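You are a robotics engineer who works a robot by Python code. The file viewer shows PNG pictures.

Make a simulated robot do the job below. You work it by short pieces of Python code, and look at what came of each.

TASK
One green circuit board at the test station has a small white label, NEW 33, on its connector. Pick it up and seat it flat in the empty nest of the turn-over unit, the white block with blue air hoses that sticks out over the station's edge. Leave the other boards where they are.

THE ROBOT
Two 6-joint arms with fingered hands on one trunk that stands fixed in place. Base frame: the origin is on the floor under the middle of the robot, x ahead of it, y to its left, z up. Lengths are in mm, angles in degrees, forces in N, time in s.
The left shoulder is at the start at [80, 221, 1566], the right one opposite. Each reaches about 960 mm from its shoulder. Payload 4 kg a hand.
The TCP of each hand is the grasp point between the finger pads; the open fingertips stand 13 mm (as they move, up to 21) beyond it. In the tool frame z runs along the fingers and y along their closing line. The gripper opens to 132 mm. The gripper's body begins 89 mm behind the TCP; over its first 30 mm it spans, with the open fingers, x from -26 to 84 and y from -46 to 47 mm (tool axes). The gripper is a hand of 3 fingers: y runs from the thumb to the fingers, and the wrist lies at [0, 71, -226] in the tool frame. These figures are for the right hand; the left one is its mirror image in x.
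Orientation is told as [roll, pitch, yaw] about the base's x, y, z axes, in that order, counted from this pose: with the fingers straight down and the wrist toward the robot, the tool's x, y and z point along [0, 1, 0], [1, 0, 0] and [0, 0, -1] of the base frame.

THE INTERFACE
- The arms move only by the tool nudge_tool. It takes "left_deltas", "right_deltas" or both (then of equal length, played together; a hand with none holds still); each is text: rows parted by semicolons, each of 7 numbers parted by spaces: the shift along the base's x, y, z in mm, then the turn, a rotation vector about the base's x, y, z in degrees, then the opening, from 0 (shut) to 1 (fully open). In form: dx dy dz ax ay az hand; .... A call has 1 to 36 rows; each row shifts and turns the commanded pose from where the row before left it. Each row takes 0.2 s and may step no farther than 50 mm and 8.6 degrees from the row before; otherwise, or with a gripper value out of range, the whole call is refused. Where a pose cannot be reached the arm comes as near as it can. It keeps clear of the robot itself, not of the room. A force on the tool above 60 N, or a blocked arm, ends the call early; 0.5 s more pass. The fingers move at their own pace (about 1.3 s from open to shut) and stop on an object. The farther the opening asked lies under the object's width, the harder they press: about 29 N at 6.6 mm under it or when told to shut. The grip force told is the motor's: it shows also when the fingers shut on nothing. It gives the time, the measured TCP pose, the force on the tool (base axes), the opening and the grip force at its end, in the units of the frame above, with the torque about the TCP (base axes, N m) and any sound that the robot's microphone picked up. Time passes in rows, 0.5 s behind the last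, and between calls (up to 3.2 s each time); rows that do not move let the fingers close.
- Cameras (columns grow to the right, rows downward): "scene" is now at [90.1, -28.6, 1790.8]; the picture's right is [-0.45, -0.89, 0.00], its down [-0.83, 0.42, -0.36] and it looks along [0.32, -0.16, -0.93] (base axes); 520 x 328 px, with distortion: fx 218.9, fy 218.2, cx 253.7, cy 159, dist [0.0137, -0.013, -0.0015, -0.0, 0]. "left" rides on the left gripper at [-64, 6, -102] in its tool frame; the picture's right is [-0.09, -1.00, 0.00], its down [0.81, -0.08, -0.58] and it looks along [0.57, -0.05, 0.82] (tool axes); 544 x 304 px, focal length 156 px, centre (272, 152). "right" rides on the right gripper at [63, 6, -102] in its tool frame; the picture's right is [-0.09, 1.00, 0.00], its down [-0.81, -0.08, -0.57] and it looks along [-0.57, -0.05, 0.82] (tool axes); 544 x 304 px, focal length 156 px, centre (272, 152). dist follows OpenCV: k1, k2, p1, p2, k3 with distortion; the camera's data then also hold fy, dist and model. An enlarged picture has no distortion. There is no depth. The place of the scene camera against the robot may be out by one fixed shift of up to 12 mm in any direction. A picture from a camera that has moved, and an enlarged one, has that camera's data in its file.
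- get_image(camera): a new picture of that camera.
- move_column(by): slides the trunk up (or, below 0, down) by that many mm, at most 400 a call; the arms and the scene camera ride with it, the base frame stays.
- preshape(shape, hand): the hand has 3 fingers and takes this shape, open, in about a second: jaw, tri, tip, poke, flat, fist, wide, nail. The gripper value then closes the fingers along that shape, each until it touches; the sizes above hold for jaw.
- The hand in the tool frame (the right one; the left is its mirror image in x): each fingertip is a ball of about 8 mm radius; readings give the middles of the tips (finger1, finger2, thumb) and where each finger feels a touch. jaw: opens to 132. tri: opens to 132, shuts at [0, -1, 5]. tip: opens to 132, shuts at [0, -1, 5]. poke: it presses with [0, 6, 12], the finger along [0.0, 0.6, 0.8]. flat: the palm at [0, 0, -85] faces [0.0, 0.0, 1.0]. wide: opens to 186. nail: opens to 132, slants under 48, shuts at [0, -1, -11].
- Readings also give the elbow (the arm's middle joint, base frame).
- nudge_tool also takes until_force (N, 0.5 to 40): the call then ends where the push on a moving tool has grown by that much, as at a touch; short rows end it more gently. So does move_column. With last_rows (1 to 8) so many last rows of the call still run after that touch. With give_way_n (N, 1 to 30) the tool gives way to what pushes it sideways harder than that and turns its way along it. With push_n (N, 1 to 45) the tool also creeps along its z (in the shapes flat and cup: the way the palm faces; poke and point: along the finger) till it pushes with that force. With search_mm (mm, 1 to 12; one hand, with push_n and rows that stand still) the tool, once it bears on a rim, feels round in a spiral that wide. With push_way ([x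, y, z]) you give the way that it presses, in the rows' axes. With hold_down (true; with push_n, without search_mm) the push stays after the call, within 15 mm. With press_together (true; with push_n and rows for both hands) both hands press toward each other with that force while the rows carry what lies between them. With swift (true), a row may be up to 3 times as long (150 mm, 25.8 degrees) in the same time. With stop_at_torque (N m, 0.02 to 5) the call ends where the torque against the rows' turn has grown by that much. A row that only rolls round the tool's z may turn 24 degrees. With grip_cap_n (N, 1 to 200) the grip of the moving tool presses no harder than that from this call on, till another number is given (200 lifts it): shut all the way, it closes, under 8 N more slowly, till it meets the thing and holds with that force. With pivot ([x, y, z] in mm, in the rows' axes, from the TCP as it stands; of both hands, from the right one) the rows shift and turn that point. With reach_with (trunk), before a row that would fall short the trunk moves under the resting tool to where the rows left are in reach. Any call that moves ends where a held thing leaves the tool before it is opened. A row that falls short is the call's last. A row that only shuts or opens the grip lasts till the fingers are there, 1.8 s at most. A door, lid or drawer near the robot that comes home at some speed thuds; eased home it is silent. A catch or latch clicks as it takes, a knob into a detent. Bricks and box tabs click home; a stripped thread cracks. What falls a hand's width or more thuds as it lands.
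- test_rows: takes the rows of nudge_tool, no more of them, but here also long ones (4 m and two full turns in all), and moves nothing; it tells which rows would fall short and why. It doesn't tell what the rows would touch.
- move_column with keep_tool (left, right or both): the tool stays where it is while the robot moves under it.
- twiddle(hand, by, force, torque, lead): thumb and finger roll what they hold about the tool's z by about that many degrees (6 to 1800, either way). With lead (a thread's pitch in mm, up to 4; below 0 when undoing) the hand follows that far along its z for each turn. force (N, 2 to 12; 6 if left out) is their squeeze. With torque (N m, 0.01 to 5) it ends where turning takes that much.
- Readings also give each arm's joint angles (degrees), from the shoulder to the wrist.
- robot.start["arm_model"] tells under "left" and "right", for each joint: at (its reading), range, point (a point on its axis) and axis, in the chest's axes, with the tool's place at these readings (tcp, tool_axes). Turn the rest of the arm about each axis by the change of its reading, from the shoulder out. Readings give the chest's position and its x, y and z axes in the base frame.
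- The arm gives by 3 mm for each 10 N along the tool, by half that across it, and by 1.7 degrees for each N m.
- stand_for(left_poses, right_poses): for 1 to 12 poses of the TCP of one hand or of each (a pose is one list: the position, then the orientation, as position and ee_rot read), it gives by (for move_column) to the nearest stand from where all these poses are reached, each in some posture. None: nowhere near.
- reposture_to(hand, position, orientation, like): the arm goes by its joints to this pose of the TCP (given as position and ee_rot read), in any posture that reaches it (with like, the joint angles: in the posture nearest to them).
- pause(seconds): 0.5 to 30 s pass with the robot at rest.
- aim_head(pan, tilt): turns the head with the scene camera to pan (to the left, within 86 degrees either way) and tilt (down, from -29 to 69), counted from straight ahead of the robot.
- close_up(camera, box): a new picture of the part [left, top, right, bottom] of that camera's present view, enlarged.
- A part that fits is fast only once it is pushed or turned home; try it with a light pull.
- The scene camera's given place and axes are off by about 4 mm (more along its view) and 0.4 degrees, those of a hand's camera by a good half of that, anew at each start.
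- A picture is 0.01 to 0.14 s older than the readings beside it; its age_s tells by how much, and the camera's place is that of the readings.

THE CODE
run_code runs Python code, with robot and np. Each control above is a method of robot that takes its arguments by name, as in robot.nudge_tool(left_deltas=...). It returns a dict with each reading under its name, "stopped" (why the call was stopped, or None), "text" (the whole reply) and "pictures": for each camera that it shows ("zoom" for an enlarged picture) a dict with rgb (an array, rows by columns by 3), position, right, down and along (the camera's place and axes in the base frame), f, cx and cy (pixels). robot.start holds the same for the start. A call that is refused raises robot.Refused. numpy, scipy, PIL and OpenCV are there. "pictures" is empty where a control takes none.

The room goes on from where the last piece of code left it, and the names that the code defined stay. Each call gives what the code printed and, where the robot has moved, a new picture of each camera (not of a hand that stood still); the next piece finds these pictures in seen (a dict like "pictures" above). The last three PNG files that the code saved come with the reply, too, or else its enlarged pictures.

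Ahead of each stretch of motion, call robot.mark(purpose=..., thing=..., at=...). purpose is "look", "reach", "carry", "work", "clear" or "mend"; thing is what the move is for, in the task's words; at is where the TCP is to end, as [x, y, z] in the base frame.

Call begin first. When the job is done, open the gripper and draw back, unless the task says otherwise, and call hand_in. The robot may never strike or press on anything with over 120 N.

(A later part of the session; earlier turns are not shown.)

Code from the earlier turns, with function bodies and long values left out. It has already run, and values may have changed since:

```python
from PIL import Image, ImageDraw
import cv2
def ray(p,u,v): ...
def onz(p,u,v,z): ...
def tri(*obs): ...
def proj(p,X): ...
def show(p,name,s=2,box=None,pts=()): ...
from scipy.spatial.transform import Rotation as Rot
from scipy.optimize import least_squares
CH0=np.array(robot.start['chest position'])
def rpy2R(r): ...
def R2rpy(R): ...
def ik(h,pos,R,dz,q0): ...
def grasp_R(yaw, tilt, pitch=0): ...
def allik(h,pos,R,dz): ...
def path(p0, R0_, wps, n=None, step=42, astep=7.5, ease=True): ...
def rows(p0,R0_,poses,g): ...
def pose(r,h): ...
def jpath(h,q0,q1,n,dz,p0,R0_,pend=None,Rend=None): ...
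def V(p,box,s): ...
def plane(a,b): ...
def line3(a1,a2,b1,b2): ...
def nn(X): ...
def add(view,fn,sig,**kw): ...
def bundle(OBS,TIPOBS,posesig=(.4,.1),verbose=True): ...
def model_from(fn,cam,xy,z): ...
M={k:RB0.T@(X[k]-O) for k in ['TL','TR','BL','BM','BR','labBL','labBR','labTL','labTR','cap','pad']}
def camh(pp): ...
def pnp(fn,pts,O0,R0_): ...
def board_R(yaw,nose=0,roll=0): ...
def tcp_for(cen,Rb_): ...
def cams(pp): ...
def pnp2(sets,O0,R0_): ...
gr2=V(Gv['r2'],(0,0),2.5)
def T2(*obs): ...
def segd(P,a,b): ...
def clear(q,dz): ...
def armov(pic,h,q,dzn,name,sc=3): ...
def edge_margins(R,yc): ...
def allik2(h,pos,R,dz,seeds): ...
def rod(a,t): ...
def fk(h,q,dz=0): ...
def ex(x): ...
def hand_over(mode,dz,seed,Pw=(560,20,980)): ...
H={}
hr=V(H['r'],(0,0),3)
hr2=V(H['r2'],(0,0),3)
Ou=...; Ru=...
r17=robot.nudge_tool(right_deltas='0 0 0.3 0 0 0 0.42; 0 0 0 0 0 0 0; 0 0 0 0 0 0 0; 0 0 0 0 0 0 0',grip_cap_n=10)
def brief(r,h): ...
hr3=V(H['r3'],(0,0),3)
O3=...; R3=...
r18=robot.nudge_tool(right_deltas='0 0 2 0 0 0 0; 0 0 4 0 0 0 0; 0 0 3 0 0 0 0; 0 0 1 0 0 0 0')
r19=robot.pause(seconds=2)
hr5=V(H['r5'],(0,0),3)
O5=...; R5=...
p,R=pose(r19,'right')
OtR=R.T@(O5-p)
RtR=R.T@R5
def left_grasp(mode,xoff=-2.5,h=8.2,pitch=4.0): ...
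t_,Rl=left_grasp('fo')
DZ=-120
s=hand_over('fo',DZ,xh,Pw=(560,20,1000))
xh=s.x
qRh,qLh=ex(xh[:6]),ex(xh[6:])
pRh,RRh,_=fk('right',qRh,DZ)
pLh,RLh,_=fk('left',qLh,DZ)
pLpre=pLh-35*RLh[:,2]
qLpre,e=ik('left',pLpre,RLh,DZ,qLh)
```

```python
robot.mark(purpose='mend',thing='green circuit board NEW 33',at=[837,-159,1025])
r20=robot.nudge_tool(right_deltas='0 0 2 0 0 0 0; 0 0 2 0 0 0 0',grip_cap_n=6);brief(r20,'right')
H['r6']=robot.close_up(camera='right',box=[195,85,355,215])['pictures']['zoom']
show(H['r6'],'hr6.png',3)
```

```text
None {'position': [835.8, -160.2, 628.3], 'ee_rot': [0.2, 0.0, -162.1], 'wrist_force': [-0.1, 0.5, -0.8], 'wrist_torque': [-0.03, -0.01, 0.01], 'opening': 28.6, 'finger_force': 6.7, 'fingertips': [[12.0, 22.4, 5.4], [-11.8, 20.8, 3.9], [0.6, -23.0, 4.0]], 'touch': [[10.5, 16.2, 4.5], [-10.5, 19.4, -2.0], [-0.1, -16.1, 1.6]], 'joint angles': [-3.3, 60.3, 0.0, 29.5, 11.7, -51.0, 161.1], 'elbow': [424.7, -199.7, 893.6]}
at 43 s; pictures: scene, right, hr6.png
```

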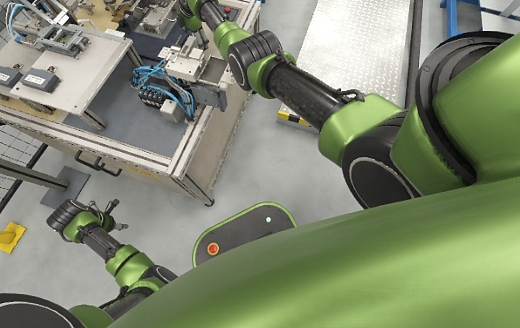

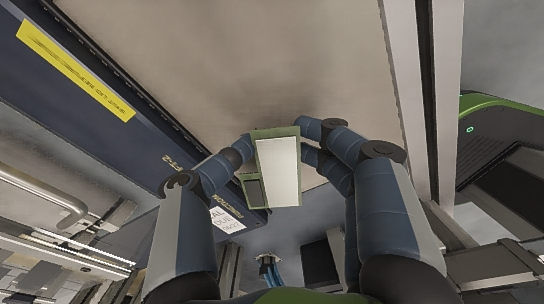

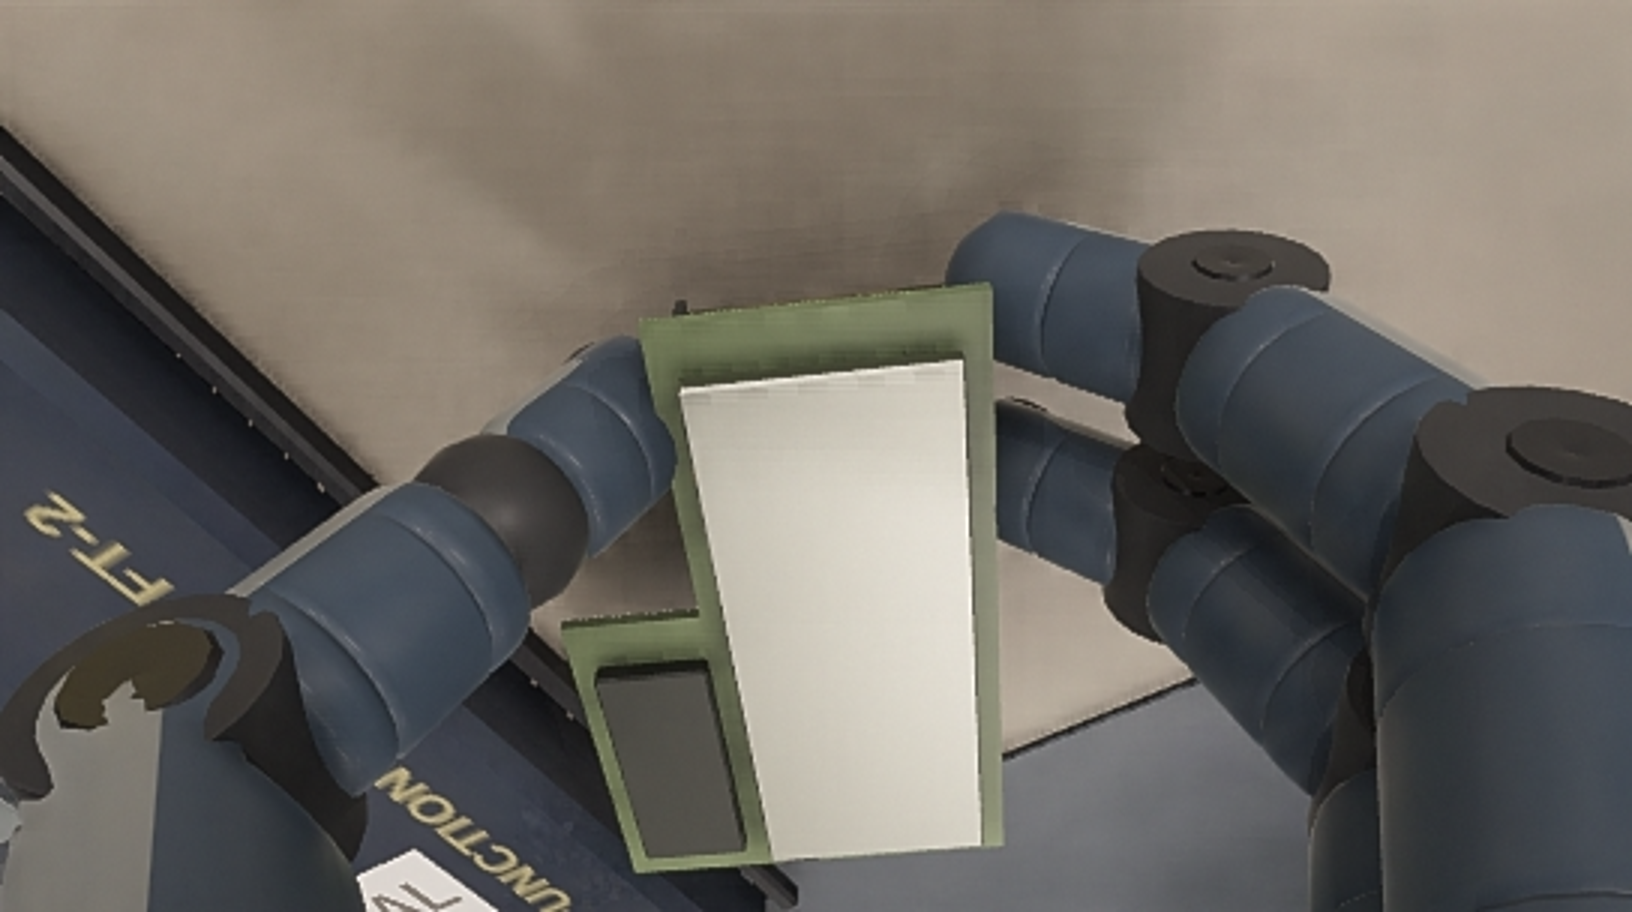

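```python
r21=robot.pause(seconds=4);brief(r21,'right')
H['r7']=robot.close_up(camera='right',box=[195,85,355,215])['pictures']['zoom']
show(H['r7'],'hr7.png',3)
def flow(a,b,pts):
    g=lambda x:cv2.cvtColor(x['rgb'].astype(np.uint8),cv2.COLOR_RGB2GRAY)
    P=np.array(pts,np.float32).reshape(-1,1,2)
    Q,s,e=cv2.calcOpticalFlowPyrLK(g(a),g(b),P,None,winSize=(15,15),maxLevel=2)
    return (Q-P).reshape(-1,2).round(2).tolist()
pts=np.array([(682,390),(962,362),(596,678),(708,672),(562,629),(982,843)])/3
print(flow(H['r4'],H['r5'],pts));print(flow(H['r6'],H['r7'],pts))
```

```text
None {'position': [835.9, -160.2, 628.5], 'ee_rot': [0.2, 0.0, -162.1], 'wrist_force': [-0.4, -0.7, -0.4], 'mean force': [-0.12, 0.09, -0.26], 'wrist_torque': [-0.01, 0.03, -0.02], 'opening': 27.6, 'finger_force': 6.1, 'fingertips': [[12.0, 22.4, 5.4], [-12.6, 21.7, 5.4], [0.6, -23.0, 4.0]], 'touch': [[10.9, 15.8, 4.7], [-11.9, 19.2, -1.6], [0.1, -16.0, 2.6]], 'joint angles': [-3.3, 60.3, 0.0, 29.5, 11.7, -50.9, 161.1], 'elbow': [424.0, -201.4, 894.4]}
[[-0.14000000059604645, 0.3199999928474426], [-0.5199999809265137, 0.3199999928474426], [-0.03999999910593033, 0.18000000715255737], [0.25999999046325684, 0.30000001192092896], [-0.23999999463558197, 0.23999999463558197], [0.30000001192092896, 0.3499999940395355]]
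[[0.18000000715255737, 0.47999998927116394], [0.25999999046325684, 0.46000000834465027], [0.8899999856948853, -1.3200000524520874], [0.3199999928474426, -1.4700000286102295], [-0.009999999776482582, -0.7099999785423279], [-0.1599999964237213, -3.25]]
at 47 s; pictures: scene, hr7.png
```

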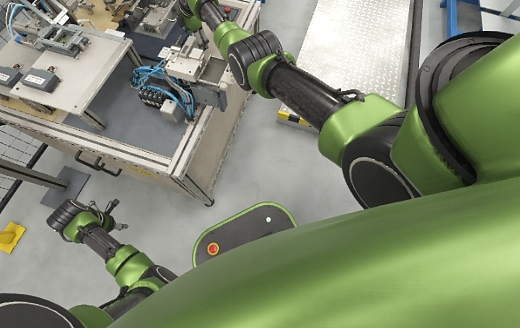

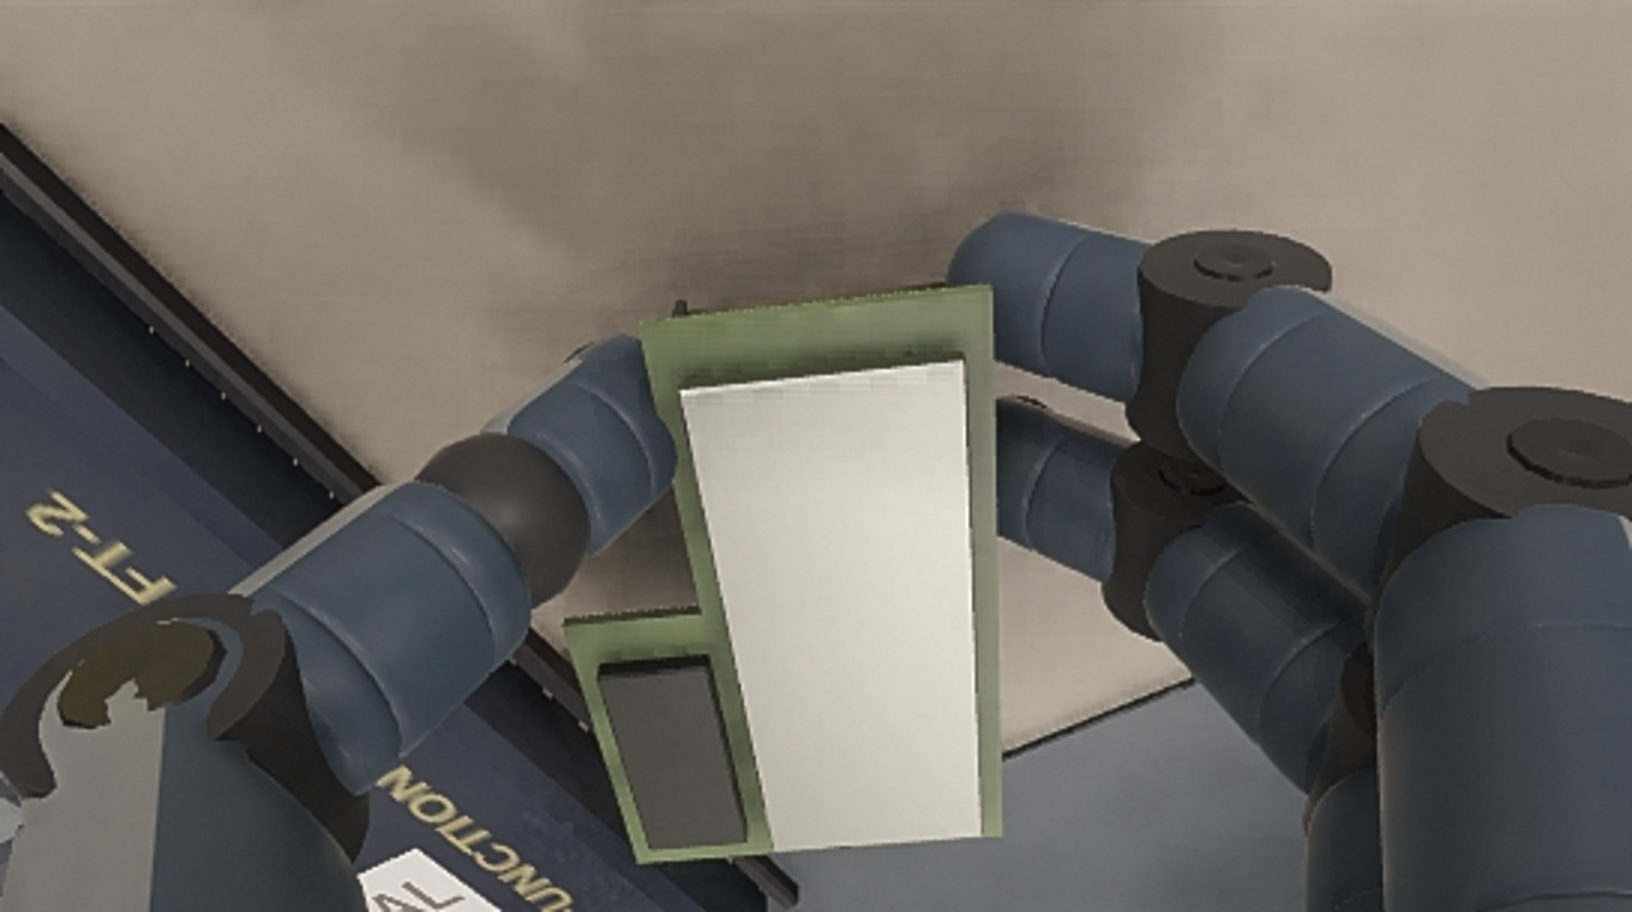

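```python
robot.mark(purpose='mend',thing='green circuit board NEW 33',at=[837,-159,1025])
r22=robot.move_column(by=397);brief(r22,'right');brief(r22,'left');print(r22['chest position'])
H['r8']=robot.close_up(camera='right',box=[195,85,355,215])['pictures']['zoom']
show(H['r8'],'hr8.png',3)
```

```text
None {'position': [836.0, -160.0, 1026.4], 'ee_rot': [0.2, 0.0, -162.1], 'wrist_force': [0.2, 0.1, 0.1], 'wrist_torque': [0.01, 0.0, 0.0], 'opening': 27.6, 'finger_force': 5.7, 'fingertips': [[12.0, 22.4, 5.4], [-12.6, 21.7, 5.4], [0.6, -23.0, 4.0]], 'touch': [[11.6, 16.1, 5.2], [-11.9, 19.5, -2.5], [-0.4, -15.0, 1.6]], 'joint angles': [-3.4, 60.0, 0.0, 30.1, 11.7, -51.3, 161.3], 'elbow': [423.9, -199.2, 1288.9]}
None {'position': [433.6, 424.0, 797.6], 'ee_rot': [-0.1, -28.9, 29.7], 'wrist_force': [0.0, 0.2, -0.3], 'wrist_torque': [0.0, -0.02, -0.04], 'opening': 132.1, 'finger_force': 0.1, 'fingertips': [[-12.1, 74.5, 4.4], [12.4, 73.9, 5.1], [-0.1, -74.6, 4.5]], 'joint angles': [30.2, -3.3, 0.0, 93.4, 0.0, -101.1, -0.4], 'elbow': [94.2, 226.8, 1069.6]}
[4.2, 1.3, 1445.5]
at 52 s; pictures: scene, right, left, hr8.png
```

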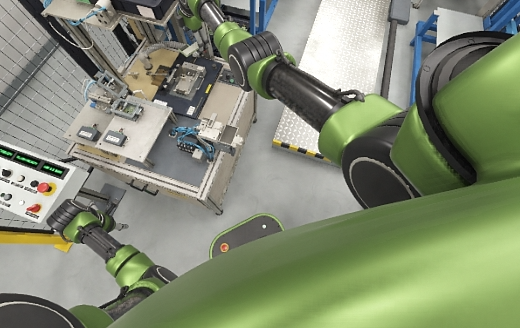

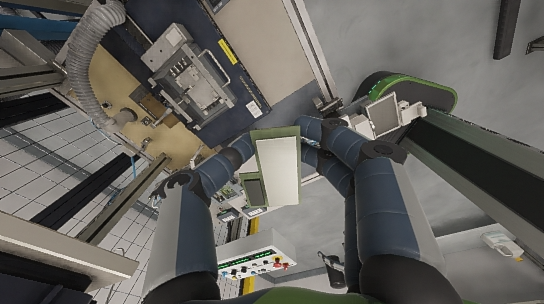

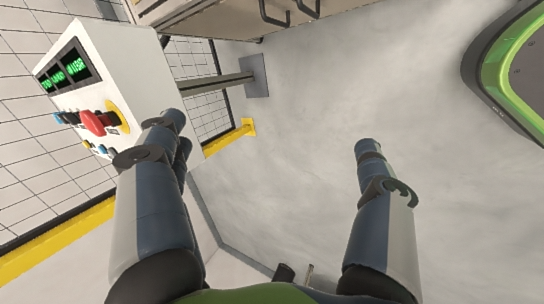

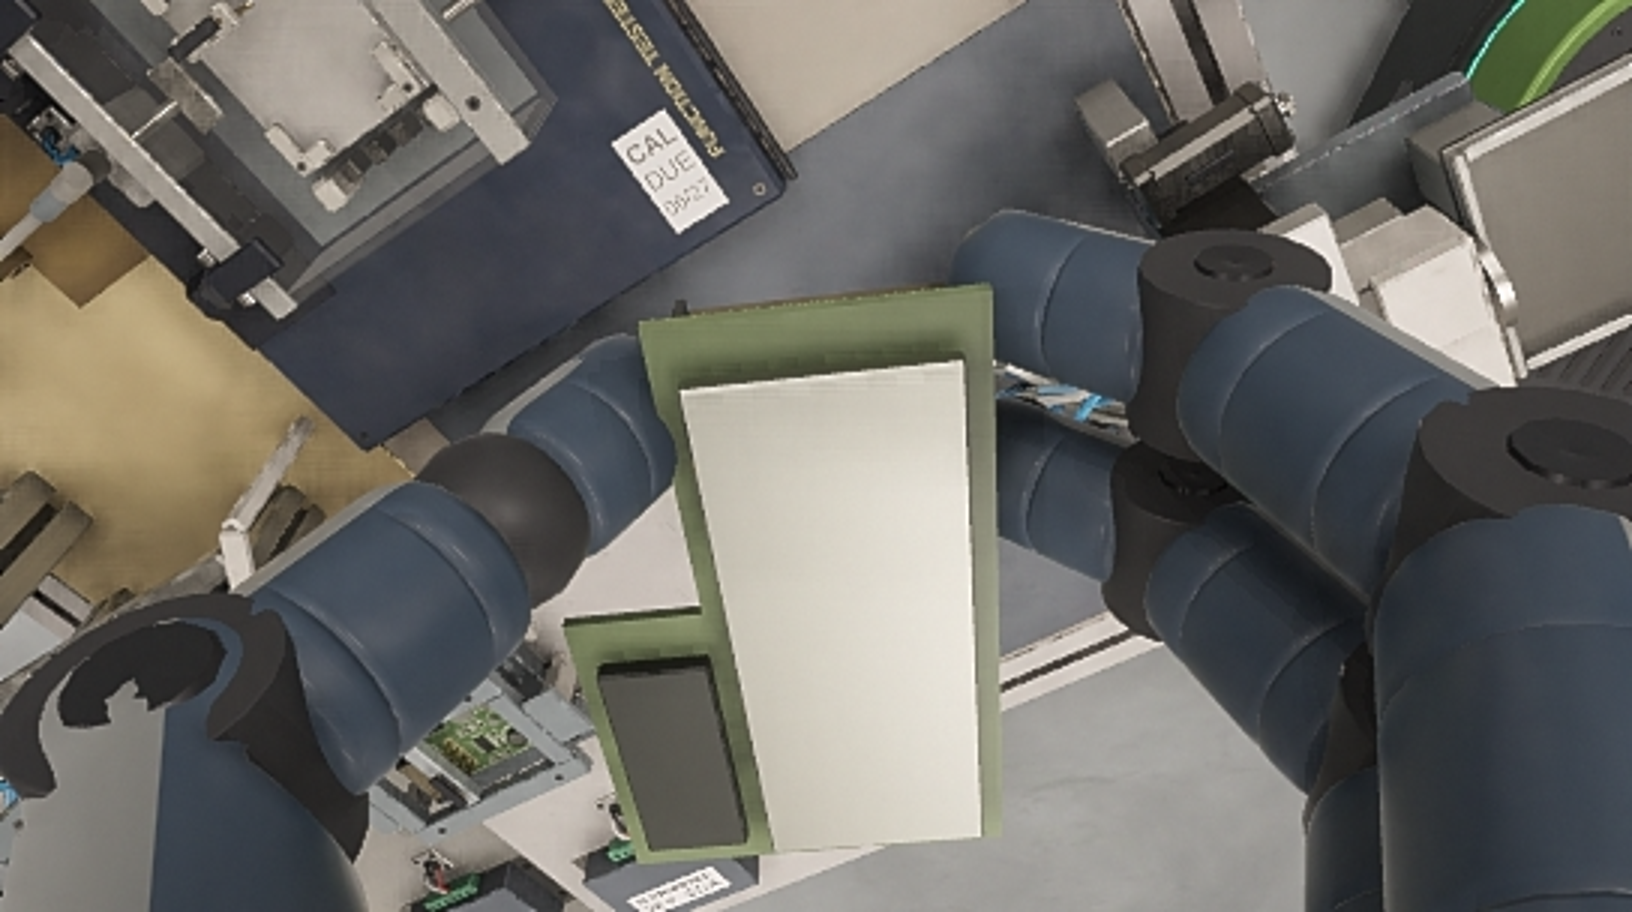

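```python
dzn=r22['chest position'][2]-CH0[2]
pR,RR=pose(r22,'right');pL,RL=pose(r22,'left')
n=28
PR=jpath('right',r22['right_joint angles'],qRh,n,dzn,pR,RR,pRh,RRh);PL=jpath('left',r22['left_joint angles'],qLpre,n,dzn,pL,RL,pLpre,RLh)
gl=np.interp(np.arange(n),[0,n-8],[.97,.21])
grid=np.array([[x,y,z] for x in np.linspace(-34.4,17.4,8) for y in np.linspace(-10,74,12) for z in (0,11 if abs(y)<7 and x>-16 else 3)])
md=[]
for (p1,R1),(p2,R2),g_ in zip(PR,PL,gl):
    Bp=p1+R1@OtR+grid@(R1@RtR).T;w=g_*66+8
    T=p2+np.array([[12,w,5],[-12,w,5],[0,-w,4],[0,w+25,-35],[0,-w-25,-35],[-70,6,-102]])@R2.T
    md.append(round(np.linalg.norm(Bp[:,None]-T[None],axis=2).min()))
print(md)
rr=rows(pR,RR,PR,0);rl=rows(pL,RL,PL,gl)
t=robot.test_rows(left_deltas=rl,right_deltas=rr)['text'];print(t)
if t.startswith('every') and min(md)>25:
    robot.mark(purpose='mend',thing='green circuit board NEW 33',at=pRh.round(0).tolist())
    r23=robot.nudge_tool(left_deltas=rl,right_deltas=rr,grip_cap_n=7);brief(r23,'right');brief(r23,'left')
    J={}
    J['l']=robot.close_up(camera='left',box=[185,85,365,215])['pictures']['zoom'];show(J['l'],'jl.png',3)
    J['r']=robot.close_up(camera='right',box=[195,85,355,215])['pictures']['zoom'];show(J['r'],'jr.png',3)
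```

```text
[579, 551, 517, 485, 454, 424, 395, 369, 344, 320, 299, 279, 261, 236, 210, 184, 161, 140, 121, 105, 90, 71, 55, 42, 34, 30, 33, 36]
every row is in reach
left fingertips at the last pose, as now bent (base frame): [[573.0, 66.0, 958.0], [550.0, 61.0, 959.0], [581.0, -4.0, 1090.0]]
right fingertips at the last pose, as now bent (base frame): [[557.0, -4.0, 1003.0], [561.0, -12.0, 1026.0], [601.0, 2.0, 1013.0]]
None {'position': [580.3, -5.8, 1011.0], 'ee_rot': [-112.2, -2.2, -165.2], 'wrist_force': [0.4, 0.4, -0.4], 'wrist_torque': [0.02, 0.01, -0.01], 'opening': 26.8, 'finger_force': 6.9, 'fingertips': [[12.0, 22.4, 5.4], [-11.8, 19.4, 4.9], [0.6, -23.0, 4.0]], 'touch': [[11.0, 16.1, 5.5], [-11.4, 18.6, -2.9], [-0.3, -14.7, 2.3]], 'joint angles': [0.8, 25.1, 0.0, 37.6, 116.9, -74.5, 161.5], 'elbow': [272.5, -227.3, 1119.1]}
None {'position': [570.4, 33.2, 1025.9], 'ee_rot': [3.3, 61.5, 106.3], 'wrist_force': [0.4, -0.2, -0.1], 'wrist_torque': [0.05, 0.0, -0.02], 'opening': 27.6, 'finger_force': 0.0, 'fingertips': [[-11.7, 22.6, 4.6], [12.0, 21.6, 5.5], [0.1, -23.0, 3.6]], 'joint angles': [5.1, 8.5, 0.0, 86.7, 101.0, -80.6, 94.8], 'elbow': [169.9, 230.2, 1082.2]}
at 59 s; pictures: scene, right, left, jl.png, jr.png
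```

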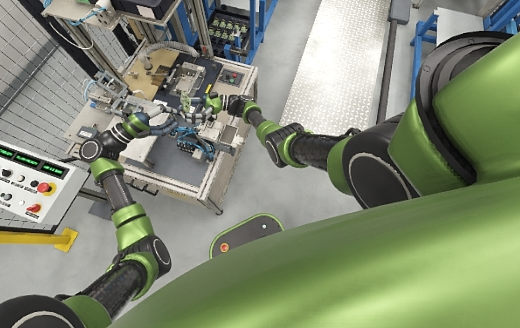

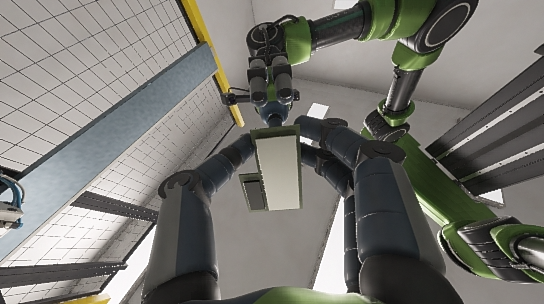

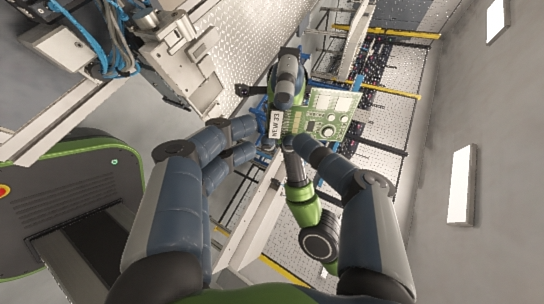

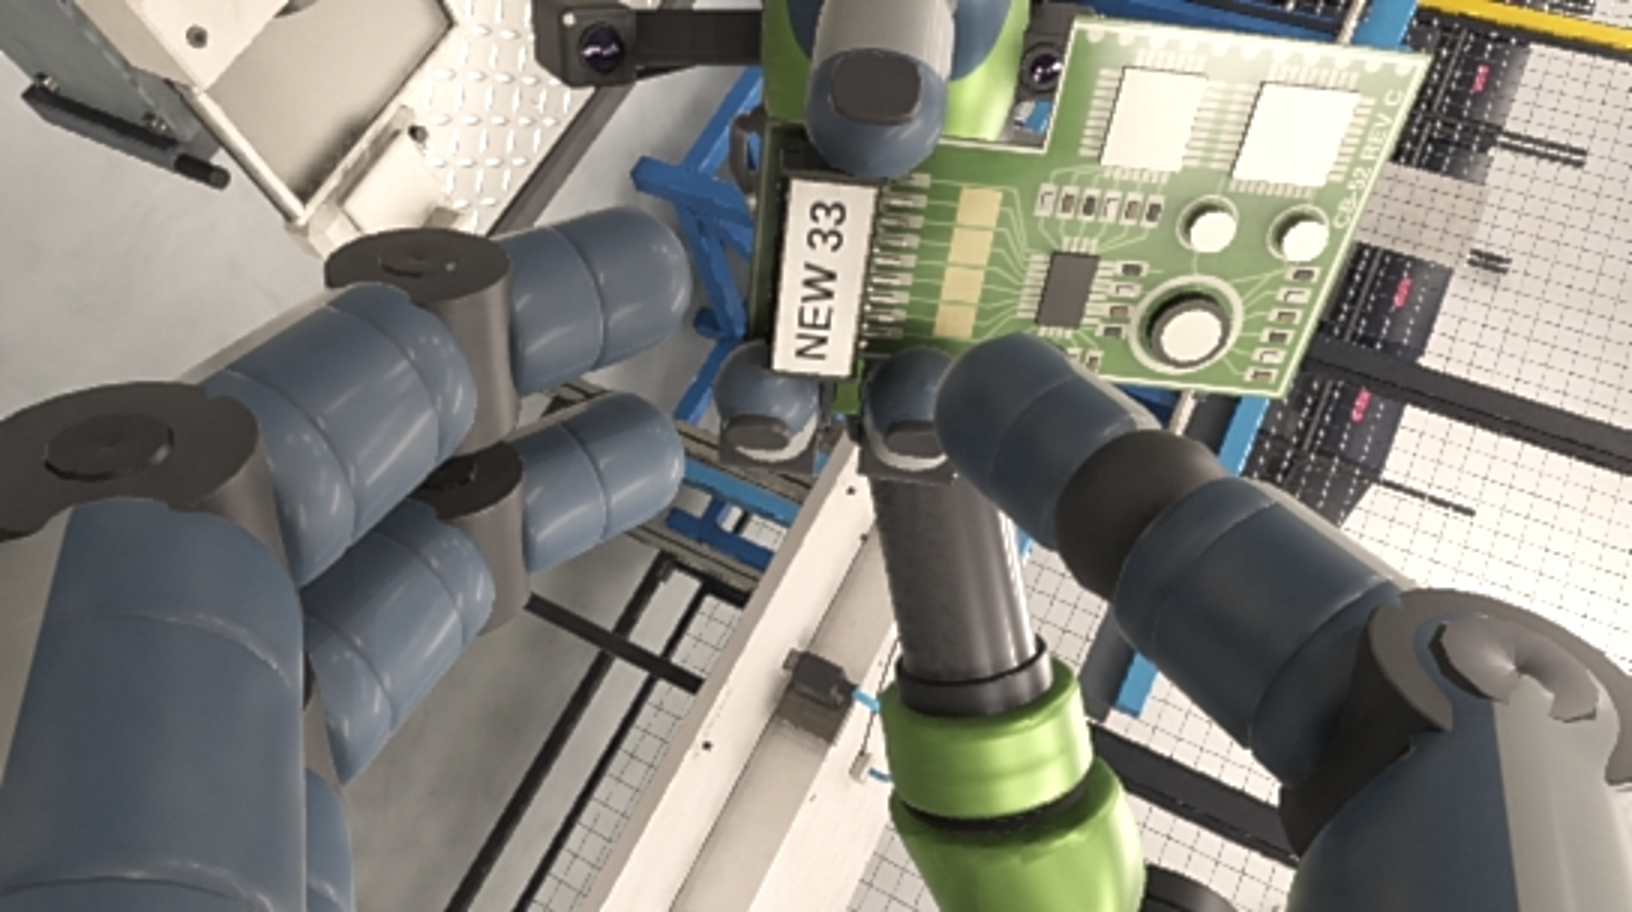

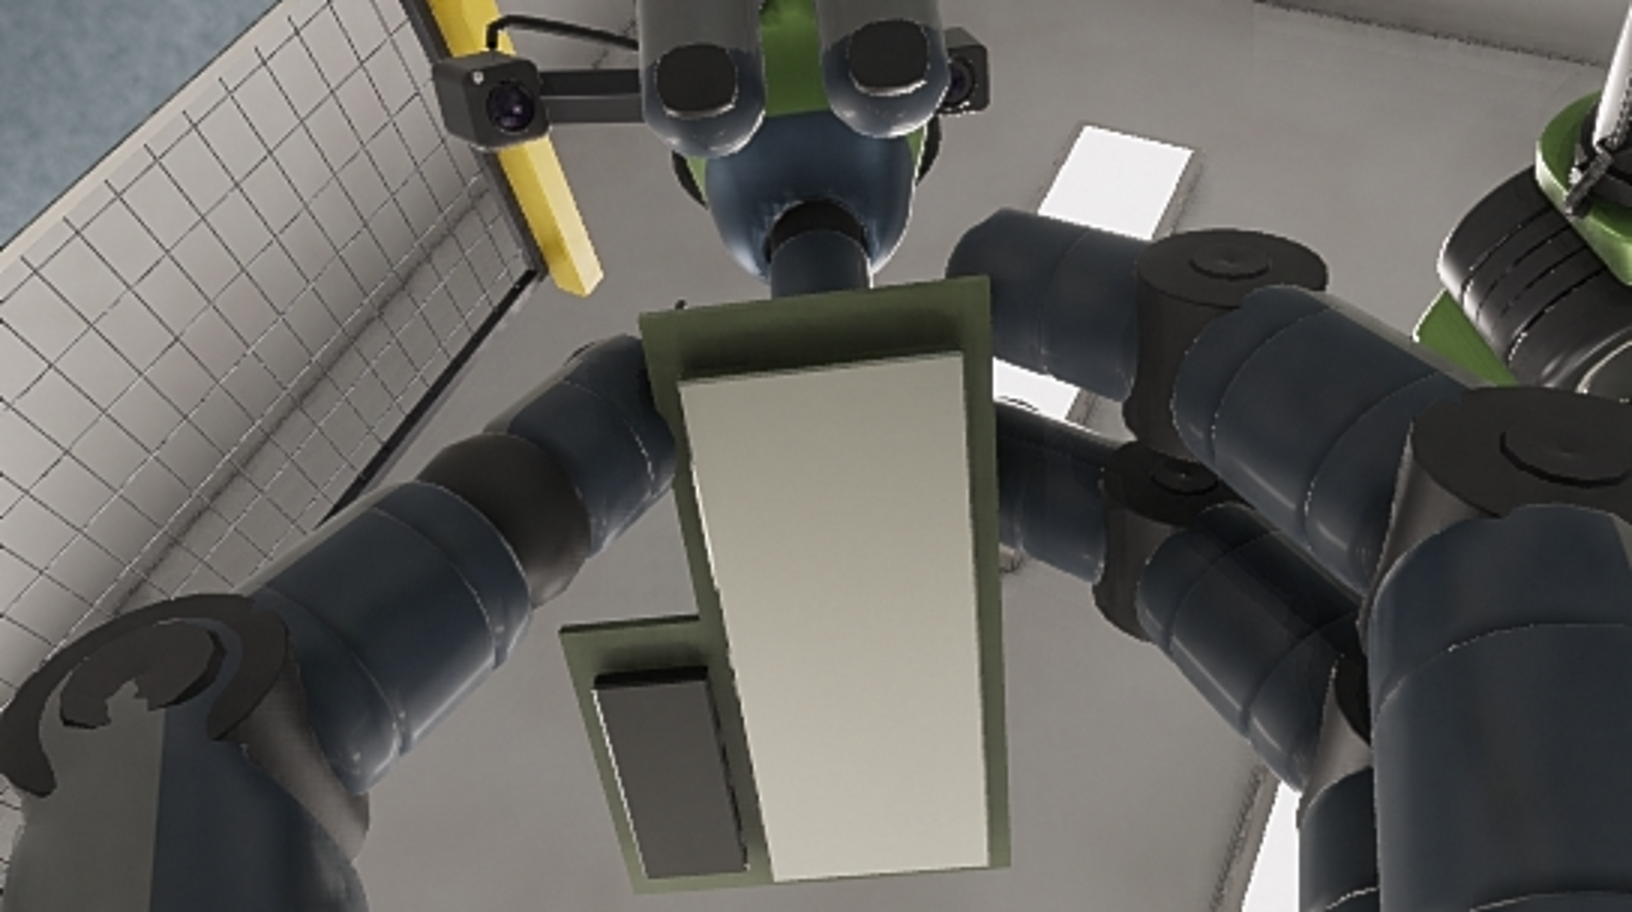

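```python
jl=V(J['l'],(0,0),3);jr=V(J['r'],(0,0),3)
def camm(pp,m):
    Rc=np.array([pp['right'],pp['down'],pp['along']]).T;Rn=Rc@Rot.from_rotvec(np.radians(m[3:])).as_matrix()
    return dict(pp,position=pp['position']+Rc@m[:3],right=Rn[:,0],down=Rn[:,1],along=Rn[:,2])
pR,RR=pose(r23,'right');pL,RL=pose(r23,'left')
Lp=dict(BM=(1072,15),BL=(1432,54),TL=(1283,400),notch=(1046,149),labBR=(790,181),labBL=(877,189),labTL=(852,375),labTR=(773,369),cap=(1189,335),c2=(1303,238),c3=(1209,232),r1=(1262,375),r6=(1303,274),pad=(961,187))
Rp=dict(BR_=(638,317),TR_=(989,278),TL_=(1011,866),BL_=(634,893),BM_=(559,633),notch_=(698,620))
Lt=[(pL+RL@np.array(t),xy) for t,xy in zip([[-11.8,22.2,5],[12,21.8,5.3],[0,-22.9,3.9]],[(620,278),(622,455),(1003,400)])]
Og,Rg=pR+RR@OtR,RR@RtR
def f(x):
    R=Rot.from_rotvec(x[3:6]).as_matrix()@Rg;r=[];cl=camm(J['l'],x[6:12]);cr=camh(J['r']);sh=x[12:15]
    for k,xy in Lp.items(): r+=list((proj(cl,x[:3]+R@M[k])-jl(*xy)[1:])/.6)
    for k,xy in Rp.items(): r+=list((proj(cr,x[:3]+sh+R@M[k+''])-jr(*xy)[1:])/.6)
    for T,xy in Lt: r+=list((proj(cl,T)-jl(*xy)[1:])/2.)
    for (T,_),xy in zip(Lt[:2],[(703,95),(885,74)]): r+=list((proj(cr,T+sh)-jr(*xy)[1:])/2.)
    return np.r_[r,x[6:9]/2.5,x[9:12]/.25,sh/1.5]
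s=least_squares(f,np.r_[Og,np.zeros(12)]);x=s.x;mL=x[6:12]
print(2*s.cost,len(s.fun),'mL',mL.round(2),'shift',x[12:].round(2),np.sqrt(np.diag(np.linalg.inv(s.jac.T@s.jac))).round(2))
Oh=x[:3];Rh=Rot.from_rotvec(x[3:6]).as_matrix()@Rg
print('O',Oh.round(1),Og.round(1),np.degrees(Rg.T@x[3:6]).round(1))
print('left tips',[(Rh.T@(T-Oh)).round(1) for T,_ in Lt])
print('right tips',[(Rh.T@(pR+RR@np.array(t)-x[12:]-Oh)).round(1) for t in r23['right_fingertips']])
caml=lambda pp:camm(pp,mL)
```

```text
534.0373963983479 59 mL [-1.32  0.09  0.95 -0.08 -0.24  0.19] shift [-0.05 -2.14 -2.81] [0.35 0.76 0.52 0.   0.   0.   0.59 0.61 0.87 0.22 0.21 0.16 0.35 0.75
 0.57]
O [ 578.6   -5.2 1006.3] [ 577.1   -6.7 1002.2] [-3.2  1.3 -0.7]
left tips [array([-12.8, -23.2,  38.9]), array([ 11. , -22.6,  39.1]), array([-1.4, 22. , 39.6])]
right tips [array([20.8, -5.6,  8.8]), array([17.1, 18. , 10.5]), array([-24.9,   4.6,   8.2])]
at 59 s; pictures: none, as the robot has not moved
```

```python
nm=list(Lp)+list(Rp)+['Lt0','Lt1','Lt2','Rt0','Rt1']
for k,r_ in zip(nm,s.fun[:2*len(nm)].reshape(-1,2)): print(k,r_.round(1))
im=Image.fromarray(J['l']['rgb']).resize((544*3,304*3),Image.BICUBIC);d=ImageDraw.Draw(im)
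for k in M:
    if k.endswith('_'): continue
    a,b=3*proj(caml(J['l']),Oh+Rh@M[k]);d.ellipse([a-3,b-3,a+3,b+3],outline='red');d.text((a+4,b),k,fill='red')
im.crop((680,0,1480,480)).resize((1600,960),Image.BICUBIC).save('ov.png')
```

```text
BM [-1.7  0.4]
BL [-2.5 -0.7]
TL [-0.5 -1.7]
notch [-4.8 -1.6]
labBR [-1.7 -1. ]
labBL [-2.5 -0.3]
labTL [-3.5  0.6]
labTR [-1.8  0.1]
cap [0.3 0.2]
c2 [-0.5  1.6]
c3 [0.1 0.6]
r1 [-0.3 -0.1]
r6 [-0.9 -0.3]
pad [21.1  1.8]
BR_ [-0.   0.5]
TR_ [0.3 0.5]
TL_ [-0.6  0.2]
BL_ [0.2 0.5]
BM_ [-0.  -0.7]
notch_ [ 0.1 -1.3]
Lt0 [-1.2 -0.5]
Lt1 [-0.5  0.5]
Lt2 [1.6 1. ]
Rt0 [-0.8  0.1]
Rt1 [0.4 0.4]
at 59 s; pictures: ov.png
```

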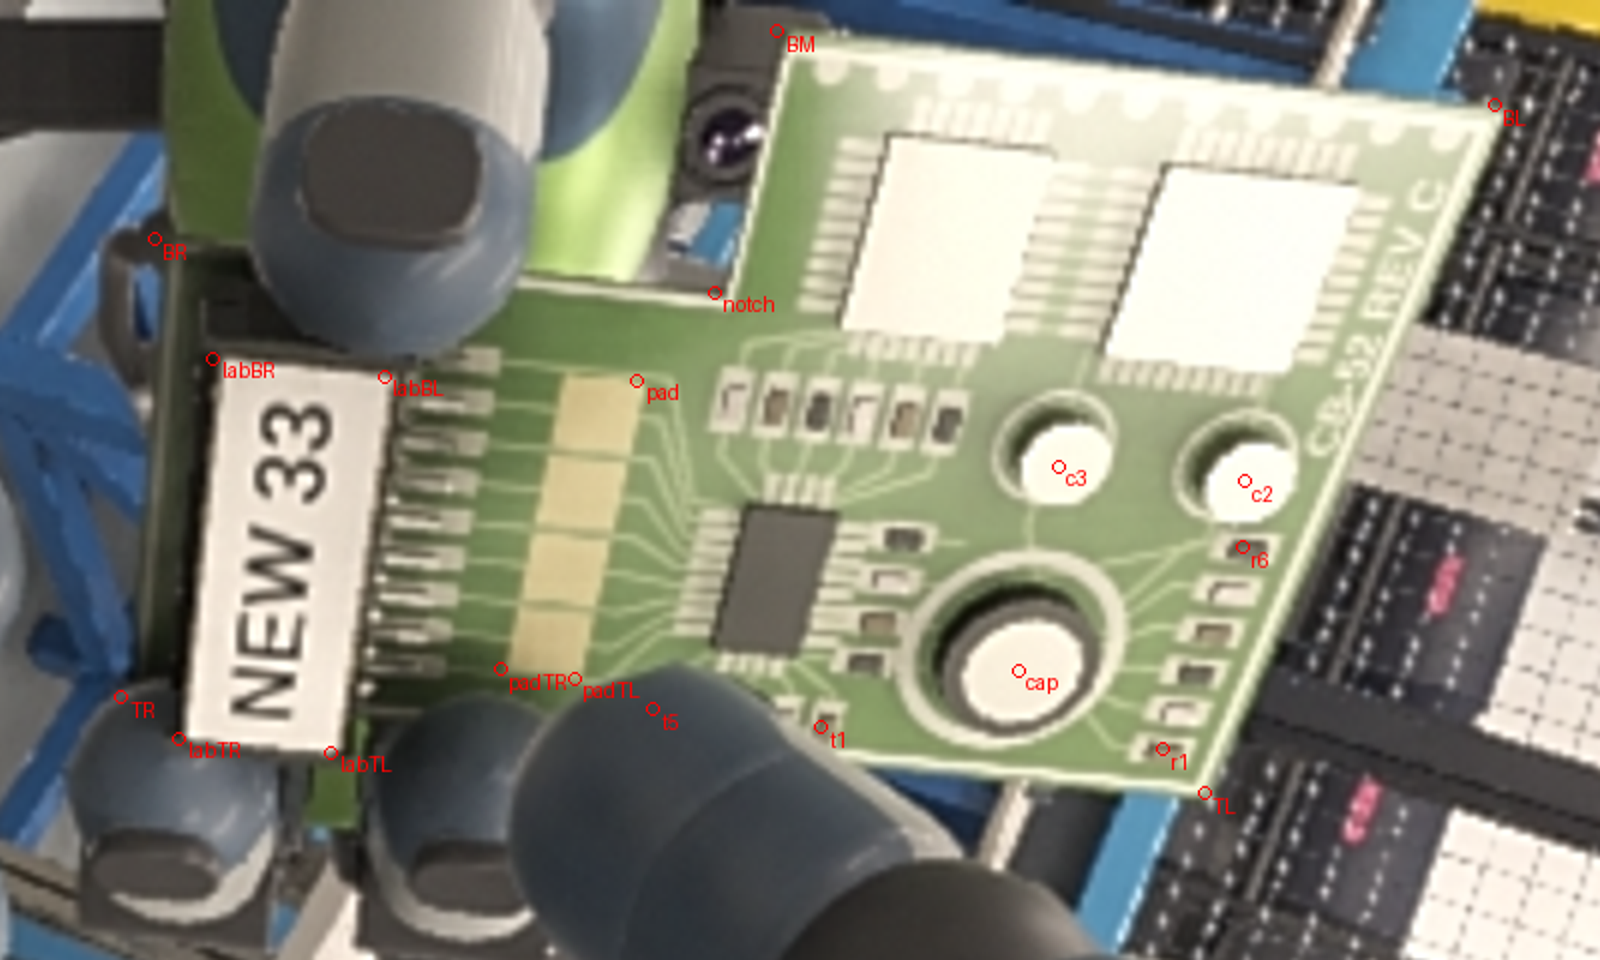

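```python
Lp['pad']=(1002,190)
s=least_squares(f,np.r_[Og,np.zeros(12)]);x=s.x;mL=x[6:12]
print(2*s.cost,len(s.fun),'mL',mL.round(2),'shift',x[12:].round(2))
Oh=x[:3];Rh=Rot.from_rotvec(x[3:6]).as_matrix()@Rg
print('O',Oh.round(1),Og.round(1),np.degrees(Rg.T@x[3:6]).round(1))
print('left tips',[(Rh.T@(T-Oh)).round(1) for T,_ in Lt])
print('right tips',[(Rh.T@(pR+RR@np.array(t)-x[12:]-Oh)).round(1) for t in r23['right_fingertips']])
t_,Rl=left_grasp('fo',xoff=-2.5,h=8.2,pitch=4)
pT=Oh+Rh@t_;RT=Rh@Rl
print('move in tool',RL.T@(pT-pL),np.degrees(Rot.from_matrix(RL.T@RT).as_rotvec()))
```

```text
46.784106143662505 59 mL [-1.69  0.14  0.6  -0.08 -0.14  0.09] shift [-0.18 -1.83 -2.92]
O [ 578.8   -5.3 1006.6] [ 577.1   -6.7 1002.2] [-3.4  1.3 -0.7]
left tips [array([-12.7, -23.6,  38.9]), array([ 11.1, -23.1,  39.1]), array([-1.3, 21.6, 39.7])]
right tips [array([20.8, -5.8,  8.5]), array([17.1, 17.9, 10.3]), array([-24.9,   4.4,   8. ])]
move in tool [-1.96484936 -1.97376396 31.41508492] [-3.29295526 -1.22972295  0.38290634]
at 59 s; pictures: none, as the robot has not moved
```

```python
t_,Rl=left_grasp('fo',xoff=-2.8,h=10.3,pitch=4)
pT=Oh+Rh@t_;RT=Rh@Rl
PL=path(pL,RL,[(pT,RT)],n=6)
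rl=rows(pL,RL,PL,[.2,.19,.18,.17,.17,.17])
robot.mark(purpose='mend',thing='green circuit board NEW 33',at=pT.round(0).tolist())
r24=robot.nudge_tool(left_deltas=rl);brief(r24,'left');brief(r24,'right');print(pT,R2rpy(RT))
J['l2']=robot.close_up(camera='left',box=[225,85,385,185])['pictures']['zoom'];show(J['l2'],'jl2.png',3)
J['r2']=robot.close_up(camera='right',box=[195,85,355,215])['pictures']['zoom'];show(J['r2'],'jr2.png',3)
```

```text
None {'position': [577.2, 8.9, 1012.3], 'ee_rot': [1.2, 58.5, 105.5], 'wrist_force': [0.3, 0.3, 0.0], 'wrist_torque': [0.0, 0.0, 0.02], 'opening': 23.2, 'finger_force': 0.1, 'fingertips': [[-12.4, 19.2, 4.9], [12.0, 19.0, 5.5], [0.0, -19.7, 3.0]], 'joint angles': [1.3, 8.9, 0.0, 86.2, 97.6, -76.3, 93.7], 'elbow': [177.1, 220.4, 1078.1]}
None {'position': [580.1, -5.8, 1010.9], 'ee_rot': [-112.2, -2.2, -165.1], 'wrist_force': [0.2, 0.1, -0.3], 'wrist_torque': [0.02, 0.0, 0.01], 'opening': 26.8, 'finger_force': 7.0, 'fingertips': [[12.0, 22.4, 5.4], [-11.8, 19.4, 4.9], [0.6, -23.0, 4.0]], 'touch': [[10.6, 15.8, 5.0], [-11.0, 18.6, -3.2], [0.1, -14.5, 2.2]], 'joint angles': [0.8, 25.1, 0.0, 37.6, 116.9, -74.5, 161.5], 'elbow': [275.4, -221.5, 1120.2]}
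[ 578.41815593    7.66655571 1013.59058488] [  1.18853975  58.22450944 105.28125925]
at 61 s; pictures: scene, left, jl2.png, jr2.png
```

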